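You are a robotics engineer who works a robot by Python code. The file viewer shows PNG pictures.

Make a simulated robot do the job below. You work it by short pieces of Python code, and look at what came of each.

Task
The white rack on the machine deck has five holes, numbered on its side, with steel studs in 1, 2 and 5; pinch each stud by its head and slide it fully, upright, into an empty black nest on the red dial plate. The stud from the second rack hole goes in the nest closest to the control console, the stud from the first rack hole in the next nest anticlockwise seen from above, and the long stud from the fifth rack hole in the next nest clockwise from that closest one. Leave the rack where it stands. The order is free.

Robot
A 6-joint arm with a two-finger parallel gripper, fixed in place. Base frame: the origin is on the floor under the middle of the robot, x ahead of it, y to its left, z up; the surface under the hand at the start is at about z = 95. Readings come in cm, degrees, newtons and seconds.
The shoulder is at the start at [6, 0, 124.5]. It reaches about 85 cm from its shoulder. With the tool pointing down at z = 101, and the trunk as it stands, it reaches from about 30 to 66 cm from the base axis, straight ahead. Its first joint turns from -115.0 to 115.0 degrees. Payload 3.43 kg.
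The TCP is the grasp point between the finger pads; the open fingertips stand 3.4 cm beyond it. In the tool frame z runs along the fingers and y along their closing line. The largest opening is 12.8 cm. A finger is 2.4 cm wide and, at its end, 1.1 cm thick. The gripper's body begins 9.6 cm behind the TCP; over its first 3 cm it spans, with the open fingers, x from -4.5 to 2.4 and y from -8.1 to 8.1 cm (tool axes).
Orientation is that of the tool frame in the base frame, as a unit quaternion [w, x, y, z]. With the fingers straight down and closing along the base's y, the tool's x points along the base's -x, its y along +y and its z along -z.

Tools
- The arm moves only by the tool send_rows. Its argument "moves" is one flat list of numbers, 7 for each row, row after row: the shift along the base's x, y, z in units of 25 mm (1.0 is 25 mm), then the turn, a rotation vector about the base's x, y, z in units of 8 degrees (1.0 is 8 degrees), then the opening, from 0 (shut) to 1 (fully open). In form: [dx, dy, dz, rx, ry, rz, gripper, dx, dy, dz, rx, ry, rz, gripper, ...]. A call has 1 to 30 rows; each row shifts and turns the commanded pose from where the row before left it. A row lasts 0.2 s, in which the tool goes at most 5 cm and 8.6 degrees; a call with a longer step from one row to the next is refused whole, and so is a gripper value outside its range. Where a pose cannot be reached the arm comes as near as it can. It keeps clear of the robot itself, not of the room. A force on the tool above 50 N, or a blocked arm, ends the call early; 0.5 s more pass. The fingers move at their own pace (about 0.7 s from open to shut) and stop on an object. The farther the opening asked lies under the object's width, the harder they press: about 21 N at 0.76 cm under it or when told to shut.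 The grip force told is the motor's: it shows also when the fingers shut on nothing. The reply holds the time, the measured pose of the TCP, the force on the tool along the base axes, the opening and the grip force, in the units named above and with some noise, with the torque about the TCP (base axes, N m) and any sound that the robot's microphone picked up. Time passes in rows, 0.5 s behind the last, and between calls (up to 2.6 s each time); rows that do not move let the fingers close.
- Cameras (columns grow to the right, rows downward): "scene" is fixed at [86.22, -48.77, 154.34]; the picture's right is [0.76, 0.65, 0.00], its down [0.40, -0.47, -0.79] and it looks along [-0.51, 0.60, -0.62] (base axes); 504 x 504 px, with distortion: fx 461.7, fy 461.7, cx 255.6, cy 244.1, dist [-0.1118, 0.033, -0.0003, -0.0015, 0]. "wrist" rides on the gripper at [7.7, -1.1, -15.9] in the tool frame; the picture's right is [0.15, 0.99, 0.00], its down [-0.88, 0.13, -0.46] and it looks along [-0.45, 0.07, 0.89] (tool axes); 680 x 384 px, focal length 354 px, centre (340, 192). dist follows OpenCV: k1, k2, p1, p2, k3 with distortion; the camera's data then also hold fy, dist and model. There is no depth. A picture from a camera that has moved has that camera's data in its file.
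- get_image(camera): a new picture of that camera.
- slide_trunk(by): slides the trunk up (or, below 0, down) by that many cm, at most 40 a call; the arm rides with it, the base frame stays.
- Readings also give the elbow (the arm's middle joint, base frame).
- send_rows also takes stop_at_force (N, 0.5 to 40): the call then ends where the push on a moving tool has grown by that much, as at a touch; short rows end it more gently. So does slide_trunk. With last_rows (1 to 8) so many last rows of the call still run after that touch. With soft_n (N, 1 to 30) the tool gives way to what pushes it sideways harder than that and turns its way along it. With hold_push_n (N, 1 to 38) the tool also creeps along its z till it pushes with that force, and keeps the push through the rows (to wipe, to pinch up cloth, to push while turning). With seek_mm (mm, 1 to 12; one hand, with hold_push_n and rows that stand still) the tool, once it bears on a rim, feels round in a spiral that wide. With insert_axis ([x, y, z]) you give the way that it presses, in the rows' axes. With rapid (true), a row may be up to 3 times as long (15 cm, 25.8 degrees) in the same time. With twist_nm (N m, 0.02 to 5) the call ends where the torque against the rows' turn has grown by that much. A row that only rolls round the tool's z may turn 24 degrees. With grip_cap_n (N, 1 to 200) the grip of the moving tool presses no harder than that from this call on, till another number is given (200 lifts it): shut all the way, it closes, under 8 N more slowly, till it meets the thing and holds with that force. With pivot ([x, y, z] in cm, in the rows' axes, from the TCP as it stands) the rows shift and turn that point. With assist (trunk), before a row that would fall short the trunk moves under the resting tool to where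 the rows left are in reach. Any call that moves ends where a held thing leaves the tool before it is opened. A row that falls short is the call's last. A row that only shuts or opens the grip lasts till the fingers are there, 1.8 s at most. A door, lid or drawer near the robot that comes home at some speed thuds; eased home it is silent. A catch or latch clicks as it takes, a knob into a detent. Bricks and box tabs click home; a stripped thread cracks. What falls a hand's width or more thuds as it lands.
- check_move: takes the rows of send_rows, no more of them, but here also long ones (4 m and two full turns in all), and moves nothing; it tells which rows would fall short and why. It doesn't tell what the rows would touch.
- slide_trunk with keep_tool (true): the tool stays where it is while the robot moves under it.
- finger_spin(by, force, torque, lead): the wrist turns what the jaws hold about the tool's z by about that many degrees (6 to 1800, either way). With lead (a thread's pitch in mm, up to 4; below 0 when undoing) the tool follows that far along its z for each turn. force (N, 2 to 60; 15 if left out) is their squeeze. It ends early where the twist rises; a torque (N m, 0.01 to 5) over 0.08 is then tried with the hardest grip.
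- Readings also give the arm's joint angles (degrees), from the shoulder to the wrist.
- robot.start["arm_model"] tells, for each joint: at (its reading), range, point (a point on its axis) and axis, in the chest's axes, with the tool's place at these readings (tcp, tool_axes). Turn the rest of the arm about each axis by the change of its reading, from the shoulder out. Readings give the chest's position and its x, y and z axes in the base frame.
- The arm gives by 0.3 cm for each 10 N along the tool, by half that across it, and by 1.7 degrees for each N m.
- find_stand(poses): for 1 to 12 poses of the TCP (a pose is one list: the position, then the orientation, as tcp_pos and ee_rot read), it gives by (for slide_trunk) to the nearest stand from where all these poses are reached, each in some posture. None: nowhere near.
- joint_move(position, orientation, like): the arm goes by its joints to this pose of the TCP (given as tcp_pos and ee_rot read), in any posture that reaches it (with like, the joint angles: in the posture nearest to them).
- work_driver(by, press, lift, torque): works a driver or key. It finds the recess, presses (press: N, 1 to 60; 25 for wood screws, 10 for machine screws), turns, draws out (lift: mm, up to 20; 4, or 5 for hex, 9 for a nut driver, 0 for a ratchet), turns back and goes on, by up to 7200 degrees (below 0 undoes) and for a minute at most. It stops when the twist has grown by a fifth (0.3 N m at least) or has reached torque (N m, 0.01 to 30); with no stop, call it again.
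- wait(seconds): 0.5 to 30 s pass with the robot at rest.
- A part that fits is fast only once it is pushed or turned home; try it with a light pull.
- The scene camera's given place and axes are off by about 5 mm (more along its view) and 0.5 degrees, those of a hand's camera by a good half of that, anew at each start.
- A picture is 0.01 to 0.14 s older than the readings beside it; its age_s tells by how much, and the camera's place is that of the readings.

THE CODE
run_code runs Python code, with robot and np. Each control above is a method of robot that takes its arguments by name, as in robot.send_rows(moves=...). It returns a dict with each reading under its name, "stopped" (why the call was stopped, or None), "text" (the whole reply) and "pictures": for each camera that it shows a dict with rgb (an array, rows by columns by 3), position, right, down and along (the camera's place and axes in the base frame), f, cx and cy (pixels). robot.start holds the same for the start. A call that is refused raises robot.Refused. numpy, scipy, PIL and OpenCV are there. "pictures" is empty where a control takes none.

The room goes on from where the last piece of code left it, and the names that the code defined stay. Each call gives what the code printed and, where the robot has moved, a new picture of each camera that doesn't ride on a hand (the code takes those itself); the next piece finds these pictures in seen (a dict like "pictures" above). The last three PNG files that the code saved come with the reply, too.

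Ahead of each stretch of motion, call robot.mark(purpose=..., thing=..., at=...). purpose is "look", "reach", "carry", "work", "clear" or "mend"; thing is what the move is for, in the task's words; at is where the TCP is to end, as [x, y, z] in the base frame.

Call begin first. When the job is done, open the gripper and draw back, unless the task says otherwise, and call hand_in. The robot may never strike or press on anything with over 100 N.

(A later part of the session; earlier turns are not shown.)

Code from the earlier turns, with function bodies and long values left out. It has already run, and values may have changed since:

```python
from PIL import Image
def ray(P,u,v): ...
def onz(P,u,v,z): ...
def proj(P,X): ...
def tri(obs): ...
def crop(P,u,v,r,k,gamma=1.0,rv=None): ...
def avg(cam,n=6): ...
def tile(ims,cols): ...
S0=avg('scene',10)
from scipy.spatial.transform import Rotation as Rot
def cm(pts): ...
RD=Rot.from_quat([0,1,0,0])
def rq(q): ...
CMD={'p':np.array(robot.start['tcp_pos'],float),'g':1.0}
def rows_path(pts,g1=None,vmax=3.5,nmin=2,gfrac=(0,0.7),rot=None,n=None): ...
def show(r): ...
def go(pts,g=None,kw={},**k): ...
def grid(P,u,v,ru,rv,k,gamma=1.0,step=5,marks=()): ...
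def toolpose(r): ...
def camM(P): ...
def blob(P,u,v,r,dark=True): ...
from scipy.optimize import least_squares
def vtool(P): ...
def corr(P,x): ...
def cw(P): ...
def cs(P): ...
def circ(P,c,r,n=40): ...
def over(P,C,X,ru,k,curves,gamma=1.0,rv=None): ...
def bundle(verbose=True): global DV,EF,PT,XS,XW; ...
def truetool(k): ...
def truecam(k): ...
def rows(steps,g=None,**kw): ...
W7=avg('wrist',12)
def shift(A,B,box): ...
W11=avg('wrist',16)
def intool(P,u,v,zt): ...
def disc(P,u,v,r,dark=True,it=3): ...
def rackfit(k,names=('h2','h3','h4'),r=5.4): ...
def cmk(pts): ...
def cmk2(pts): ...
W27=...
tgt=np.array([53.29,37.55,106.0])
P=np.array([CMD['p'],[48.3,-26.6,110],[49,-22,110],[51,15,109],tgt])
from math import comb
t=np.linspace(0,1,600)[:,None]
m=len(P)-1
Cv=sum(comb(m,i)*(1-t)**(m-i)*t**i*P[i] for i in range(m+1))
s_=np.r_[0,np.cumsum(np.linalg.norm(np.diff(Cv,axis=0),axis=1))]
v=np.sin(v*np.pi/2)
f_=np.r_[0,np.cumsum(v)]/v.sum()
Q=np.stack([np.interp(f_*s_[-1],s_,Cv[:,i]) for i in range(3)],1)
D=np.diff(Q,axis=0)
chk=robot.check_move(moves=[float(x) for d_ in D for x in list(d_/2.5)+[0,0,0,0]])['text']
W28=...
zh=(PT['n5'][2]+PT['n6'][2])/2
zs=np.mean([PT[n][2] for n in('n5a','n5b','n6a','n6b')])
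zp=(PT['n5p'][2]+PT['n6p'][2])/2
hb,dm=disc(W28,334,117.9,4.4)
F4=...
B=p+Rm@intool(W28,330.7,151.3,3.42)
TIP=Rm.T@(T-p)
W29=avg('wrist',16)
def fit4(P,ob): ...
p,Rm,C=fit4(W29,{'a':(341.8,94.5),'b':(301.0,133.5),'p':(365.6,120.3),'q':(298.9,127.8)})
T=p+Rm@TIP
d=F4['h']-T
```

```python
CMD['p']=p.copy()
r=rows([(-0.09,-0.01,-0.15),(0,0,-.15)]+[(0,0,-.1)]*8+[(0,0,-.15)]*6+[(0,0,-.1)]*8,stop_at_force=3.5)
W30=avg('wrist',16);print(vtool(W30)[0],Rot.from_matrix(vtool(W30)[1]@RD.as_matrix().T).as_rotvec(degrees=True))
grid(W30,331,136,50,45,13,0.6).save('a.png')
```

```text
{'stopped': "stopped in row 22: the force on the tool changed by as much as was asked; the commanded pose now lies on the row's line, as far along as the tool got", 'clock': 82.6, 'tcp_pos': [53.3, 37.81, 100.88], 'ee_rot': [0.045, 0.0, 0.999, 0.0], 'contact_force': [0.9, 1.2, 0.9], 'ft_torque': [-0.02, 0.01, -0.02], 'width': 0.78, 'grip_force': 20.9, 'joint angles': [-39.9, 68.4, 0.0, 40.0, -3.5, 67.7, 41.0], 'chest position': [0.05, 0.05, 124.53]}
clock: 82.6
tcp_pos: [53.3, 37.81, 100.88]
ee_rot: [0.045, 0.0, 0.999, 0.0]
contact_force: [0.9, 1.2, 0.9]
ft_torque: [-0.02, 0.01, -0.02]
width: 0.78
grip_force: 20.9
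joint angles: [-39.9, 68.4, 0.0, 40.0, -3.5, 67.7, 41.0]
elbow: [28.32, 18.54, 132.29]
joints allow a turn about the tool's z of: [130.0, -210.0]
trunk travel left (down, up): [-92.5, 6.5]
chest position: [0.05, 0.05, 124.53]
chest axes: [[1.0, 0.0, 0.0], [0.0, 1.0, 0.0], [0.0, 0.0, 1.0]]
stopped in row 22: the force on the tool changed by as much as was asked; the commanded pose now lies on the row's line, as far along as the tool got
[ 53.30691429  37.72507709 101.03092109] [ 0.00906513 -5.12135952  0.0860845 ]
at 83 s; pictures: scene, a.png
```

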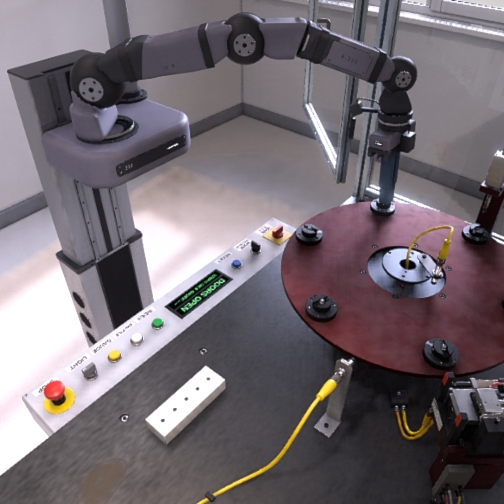

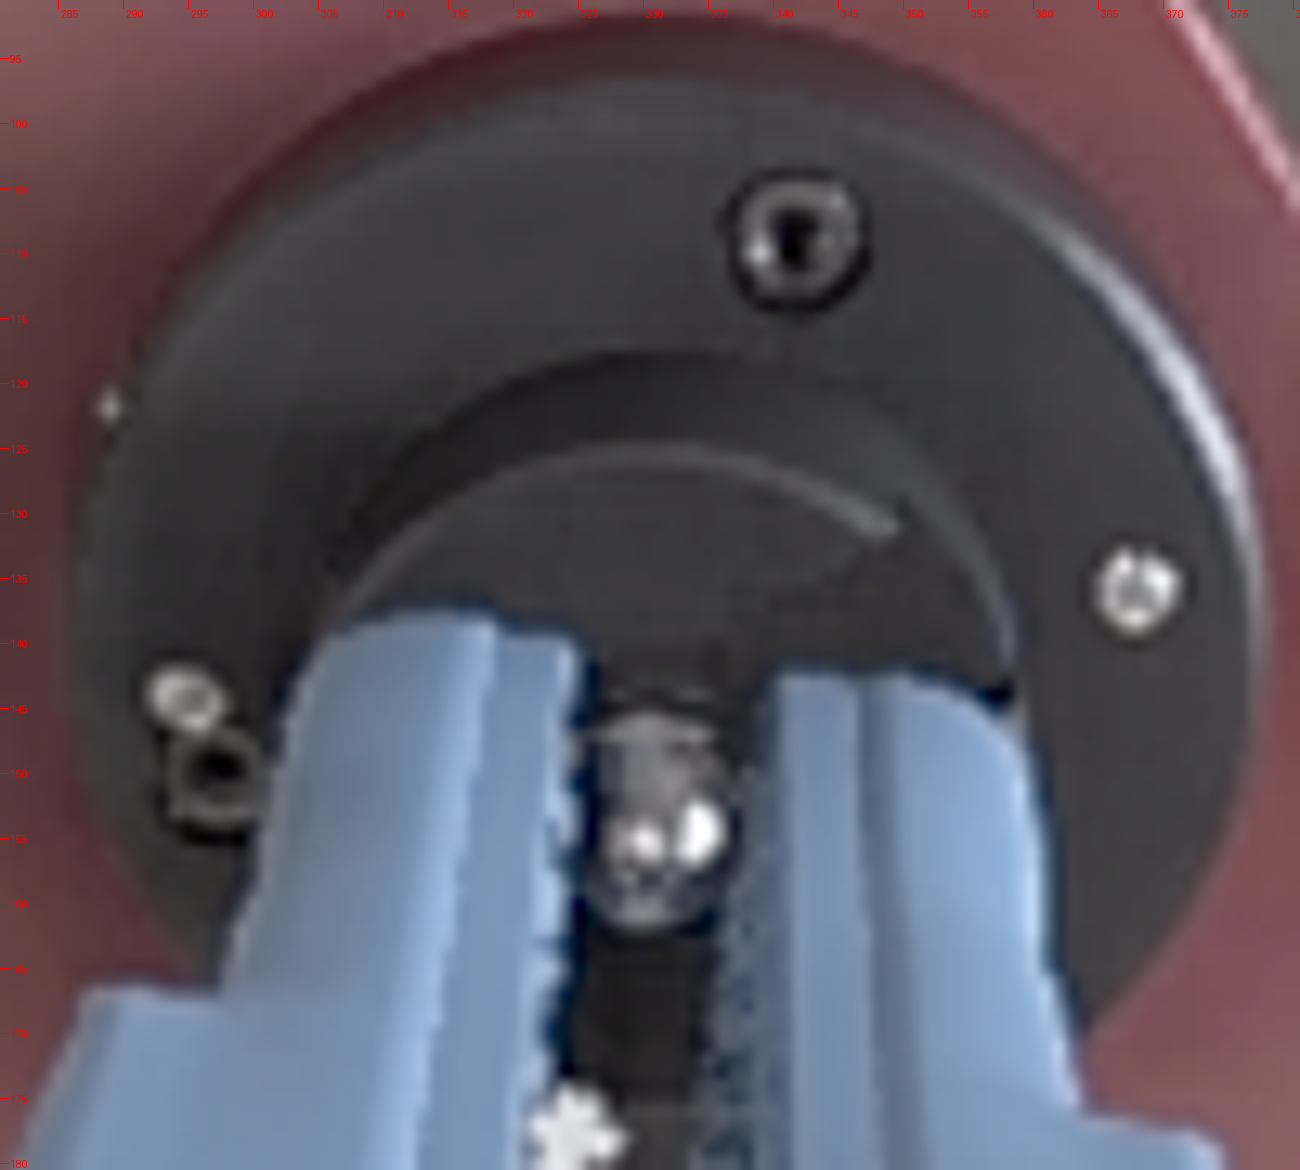

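```python
p,Rm,C=fit4(W30,{'a':(341.8,108.7),'b':(297.0,149.7),'p':(368.0,135.9),'q':(294.9,144.2)});print(p,F4['h']-(p+Rm@TIP))
CMD['p']=p.copy()
robot.mark(purpose='clear',thing='long stud from the fifth rack hole',at=[47,28,114])
r=rows([(0,0,0,0.145)])
W31=avg('wrist',16);X=F4['h']
over(W31,C,X,36,20,[circ(C,X,.46),circ(C,X+[0,0,.5],.46)],0.6,26).save('a.png')
```

```text
[-1.  -0.2  1.   1.2 -0.  -0.3 -0.1 -0.7]
[ 53.30075362  37.62233413 100.99396877] [-7.66245845e-05  1.50296836e-02  1.78793690e+00]
{'stopped': None, 'clock': 83.1, 'tcp_pos': [53.29, 37.81, 100.88], 'ee_rot': [0.044, 0.0, 0.999, 0.0], 'contact_force': [0.4, 0.1, 0.6], 'ft_torque': [-0.04, -0.01, 0.0], 'width': 1.85, 'grip_force': 0.1, 'joint angles': [-39.9, 68.4, 0.0, 40.0, -3.5, 67.7, 41.0], 'chest position': [0.05, 0.05, 124.53]}
at 83 s; pictures: scene, a.png
```

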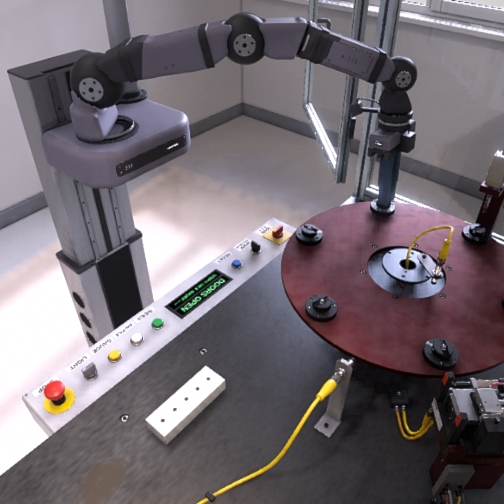

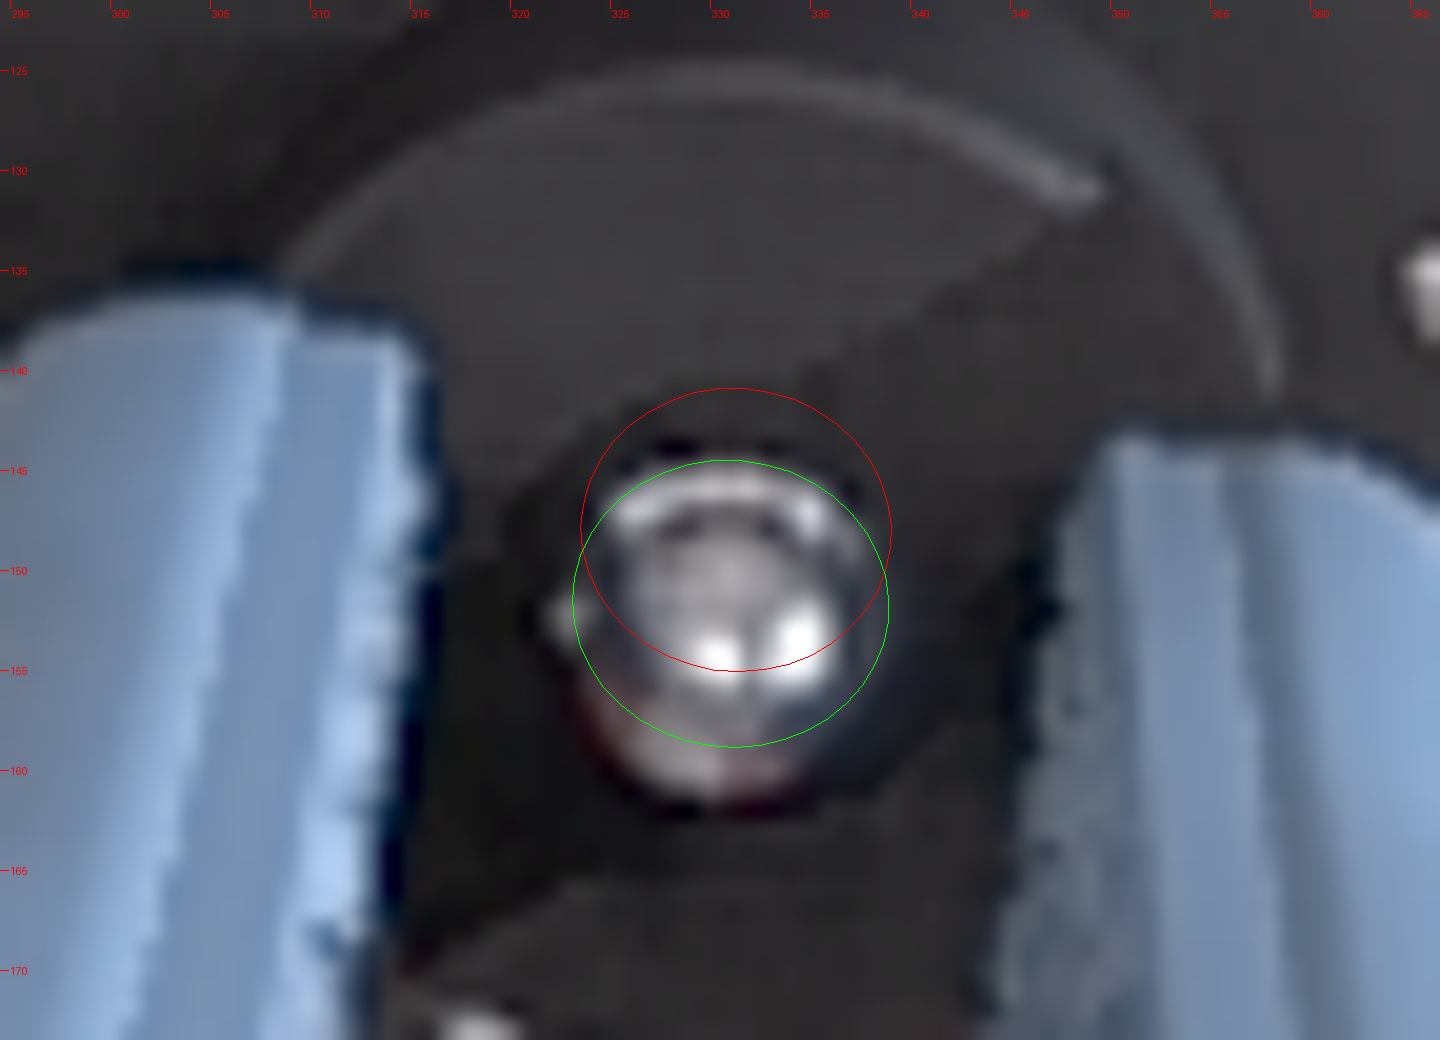

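```python
C19=truecam('W19');C28=cw(W28);C7=truecam('W7');C0=truecam('W0')
# countersunk screws in the red plate
for nm,ob in dict(a=[(C0,294.6,205.4),(C19,500.7,158.3),(C7,542.8,281),(C28,58.6,153.7)],b=[(C0,360,200.5),(C19,612.7,149.5),(C7,632.3,275.5),(C28,162.2,146.5)],c=[(C0,393,245),(C19,640,226.2),(C28,237.3,218.7)]).items(): print(nm,tri(ob))
X=F4['h']
def hl(P,box,th=235):
    u0,v0,u1,v1=box;g=P['rgb'][v0:v1,u0:u1].astype(float).mean(2);w=np.clip(g-200,0,None);yy,xx=np.mgrid[v0:v1,u0:u1];return round((w*xx).sum()/w.sum(),2),round((w*yy).sum()/w.sum(),2)
print(hl(W30,(332,149,339,159)),hl(W31,(332,149,339,159)))
ims=[]
Cc=truecam('W11')
ims.append(over(W11,Cc,X-[0,0,1],45,8,[circ(Cc,X-[0,0,d_],2.8) for d_ in(1.0,1.8,2.0)],0.5))
Cc=truecam('W7');X6=PT['n6']
ims.append(over(W7,Cc,X6-[0,0,1],45,8,[circ(Cc,X6-[0,0,d_],2.8) for d_ in(1.0,1.8,2.0)],0.5))
tile(ims,2).save('a.png')
```

```text
a (array([60.31102777, 15.64007892, 95.07586206]), [0.011, 0.018, 0.014, 0.02])
b (array([58.31603692, 24.22723557, 95.06084073]), [0.021, 0.012, 0.013, 0.004])
c (array([64.76633522, 30.20456356, 95.04200644]), [0.035, 0.018, 0.024])
(np.float64(334.34), np.float64(154.51)) (np.float64(334.41), np.float64(153.81))
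at 83 s; pictures: a.png
```

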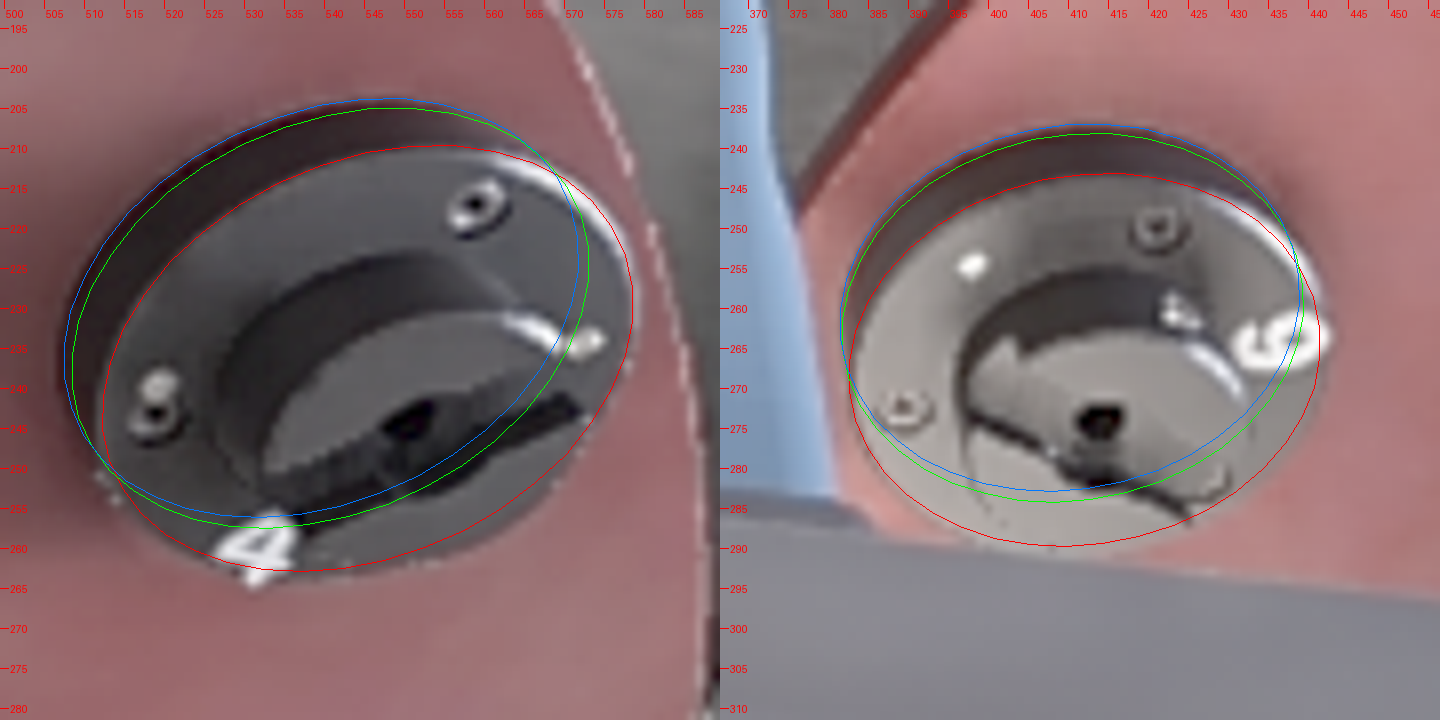

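```python
W32=avg('wrist',12);print(hl(W31,(332,149,339,159)),hl(W32,(332,149,339,159)))
tgt=[44,20,114];ctl=[[53.3,37.62,109],[50,32,113],tgt]
R,Q,_=rows_path(ctl,1.0,gfrac=(0.25,0.9),rot=[0,5,0]);print(Q.round(1)[::2],robot.check_move(moves=R)['text'])
if abs(hl(W31,(332,149,339,159))[1]-hl(W32,(332,149,339,159))[1])<0.2:
    robot.mark(purpose='clear',thing='long stud from the fifth rack hole',at=tgt)
    r=go(ctl,1.0,gfrac=(0.25,0.9),rot=[0,5,0])
    W33=avg('wrist',12);S33=avg('scene',16)
    Image.fromarray(W33['rgb']).resize((1360,768),Image.LANCZOS).save('w.png')
    tile([grid(S33,u,v,16,16,15,0.7) for u,v in[(309,230),(321,304),(383,204)]]+[grid(S0,186,404,48,48,5),grid(S33,186,404,48,48,5),grid(S33,443,349,16,16,15,0.7)],3).save('a.png')
    print([disc(S,u,v,1.9)[0] for S in(S0,S33) for u,v in[(185.8,398.3),(174.2,408.7)]])
```

```text
(np.float64(334.41), np.float64(153.81)) (np.float64(334.41), np.float64(153.8))
[[ 53.3  37.6 101. ]
 [ 53.2  37.5 103. ]
 [ 52.3  35.9 107.4]
 [ 49.9  31.5 111.3]
 [ 47.1  26.1 113.1]
 [ 44.9  21.7 113.8]
 [ 44.   20.  114. ]] every row is in reach
{'stopped': None, 'clock': 85.8, 'tcp_pos': [44.06, 20.05, 113.75], 'ee_rot': [0.0, 0.0, 1.0, 0.001], 'contact_force': [0.6, -0.1, 0.2], 'ft_torque': [0.0, 0.05, -0.04], 'width': 12.78, 'grip_force': 0.1, 'joint angles': [-27.7, 22.9, 0.0, 96.1, 0.2, 61.0, 27.7], 'chest position': [0.07, 0.03, 124.53]}
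[array([185.73, 398.28]), array([174.25, 408.73]), array([185.82, 398.49]), array([174.35, 409.05])]
at 86 s; pictures: scene, w.png, a.png
```

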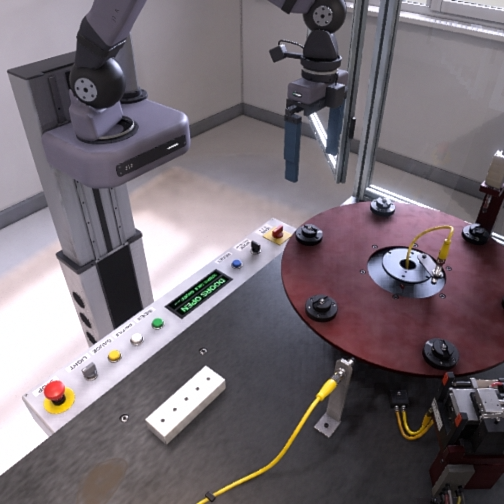

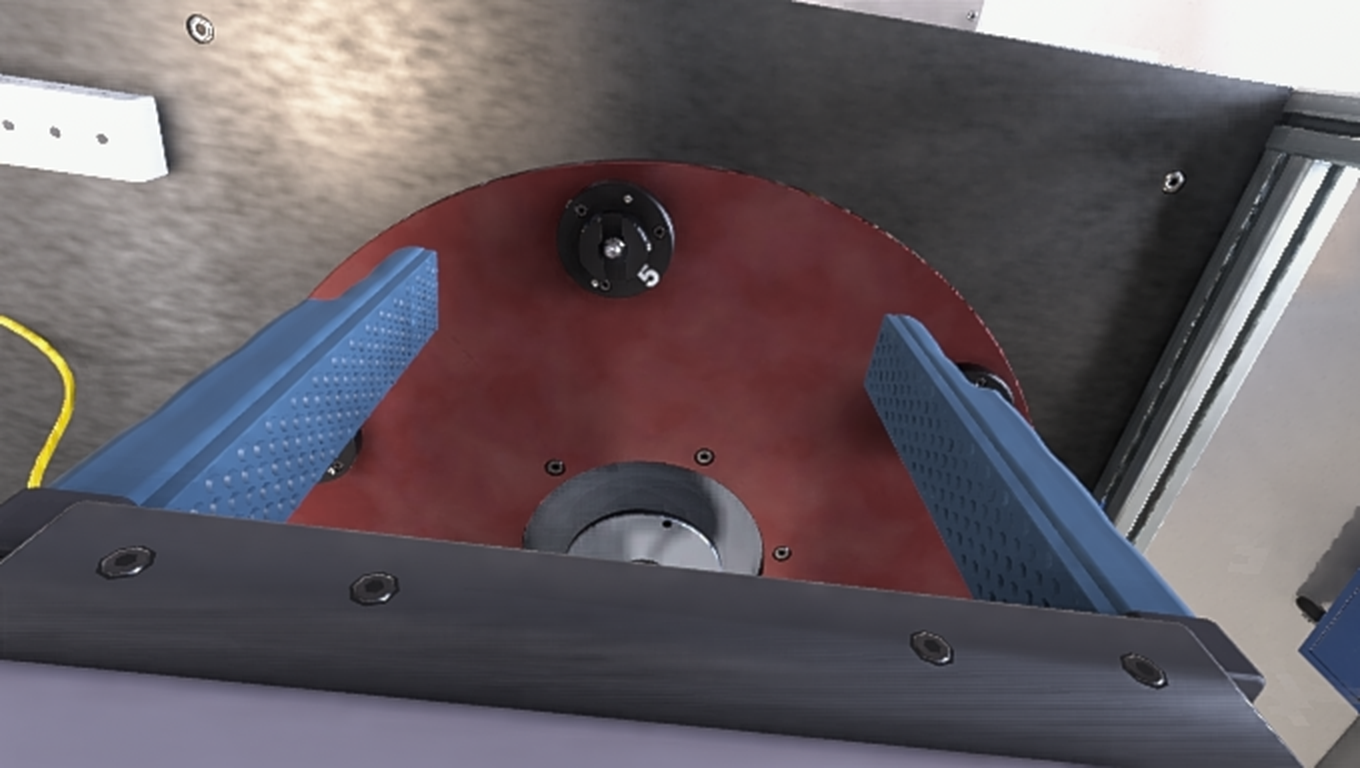

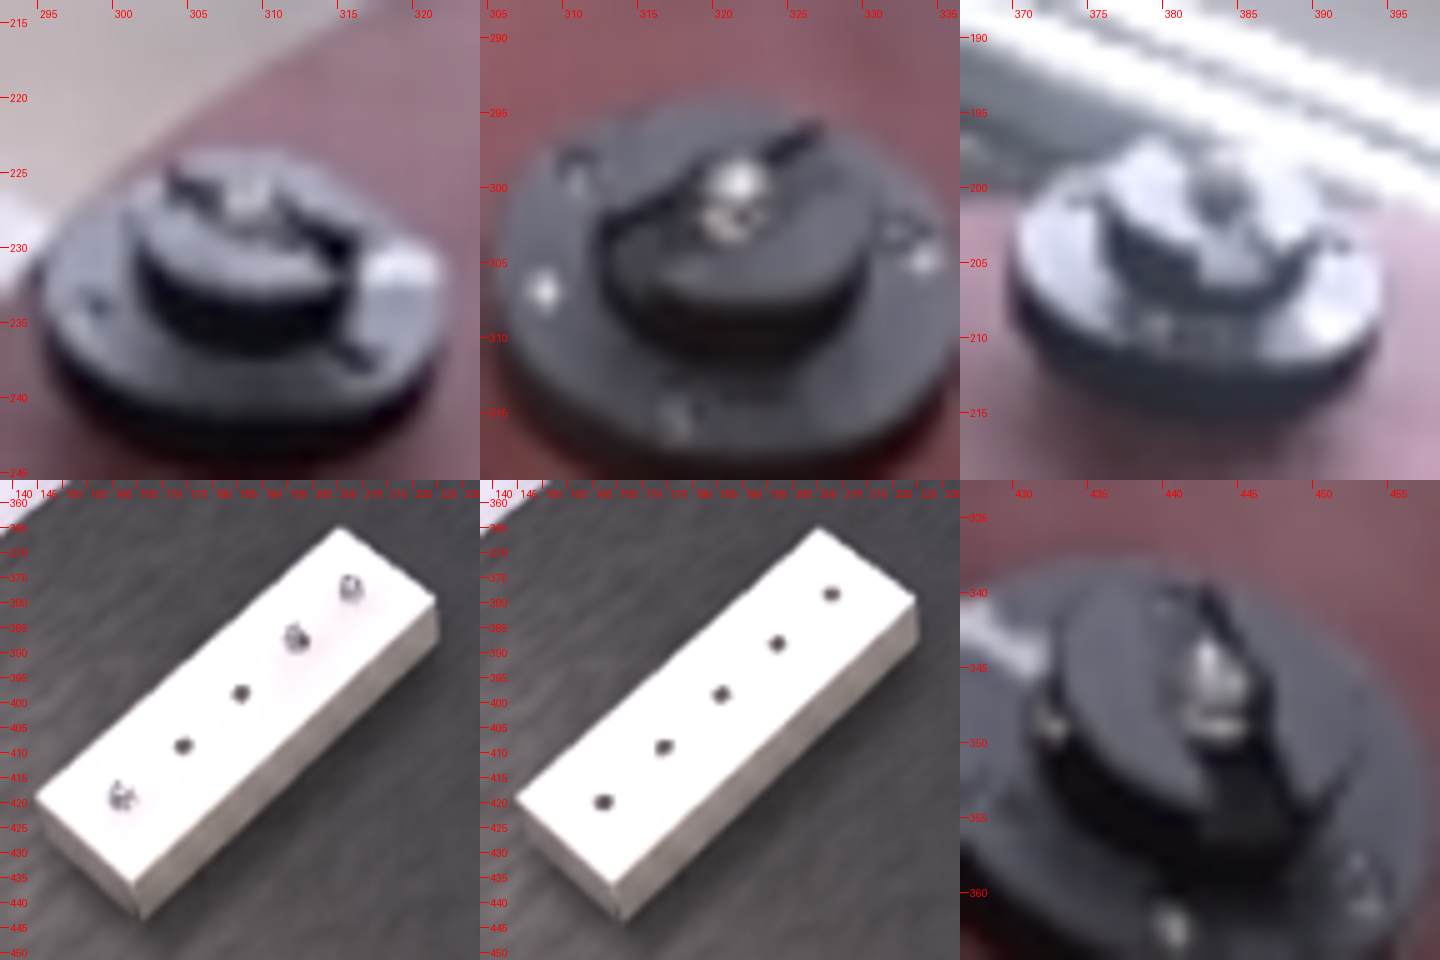

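Request:
hand_in()

```text
Handed in.
```

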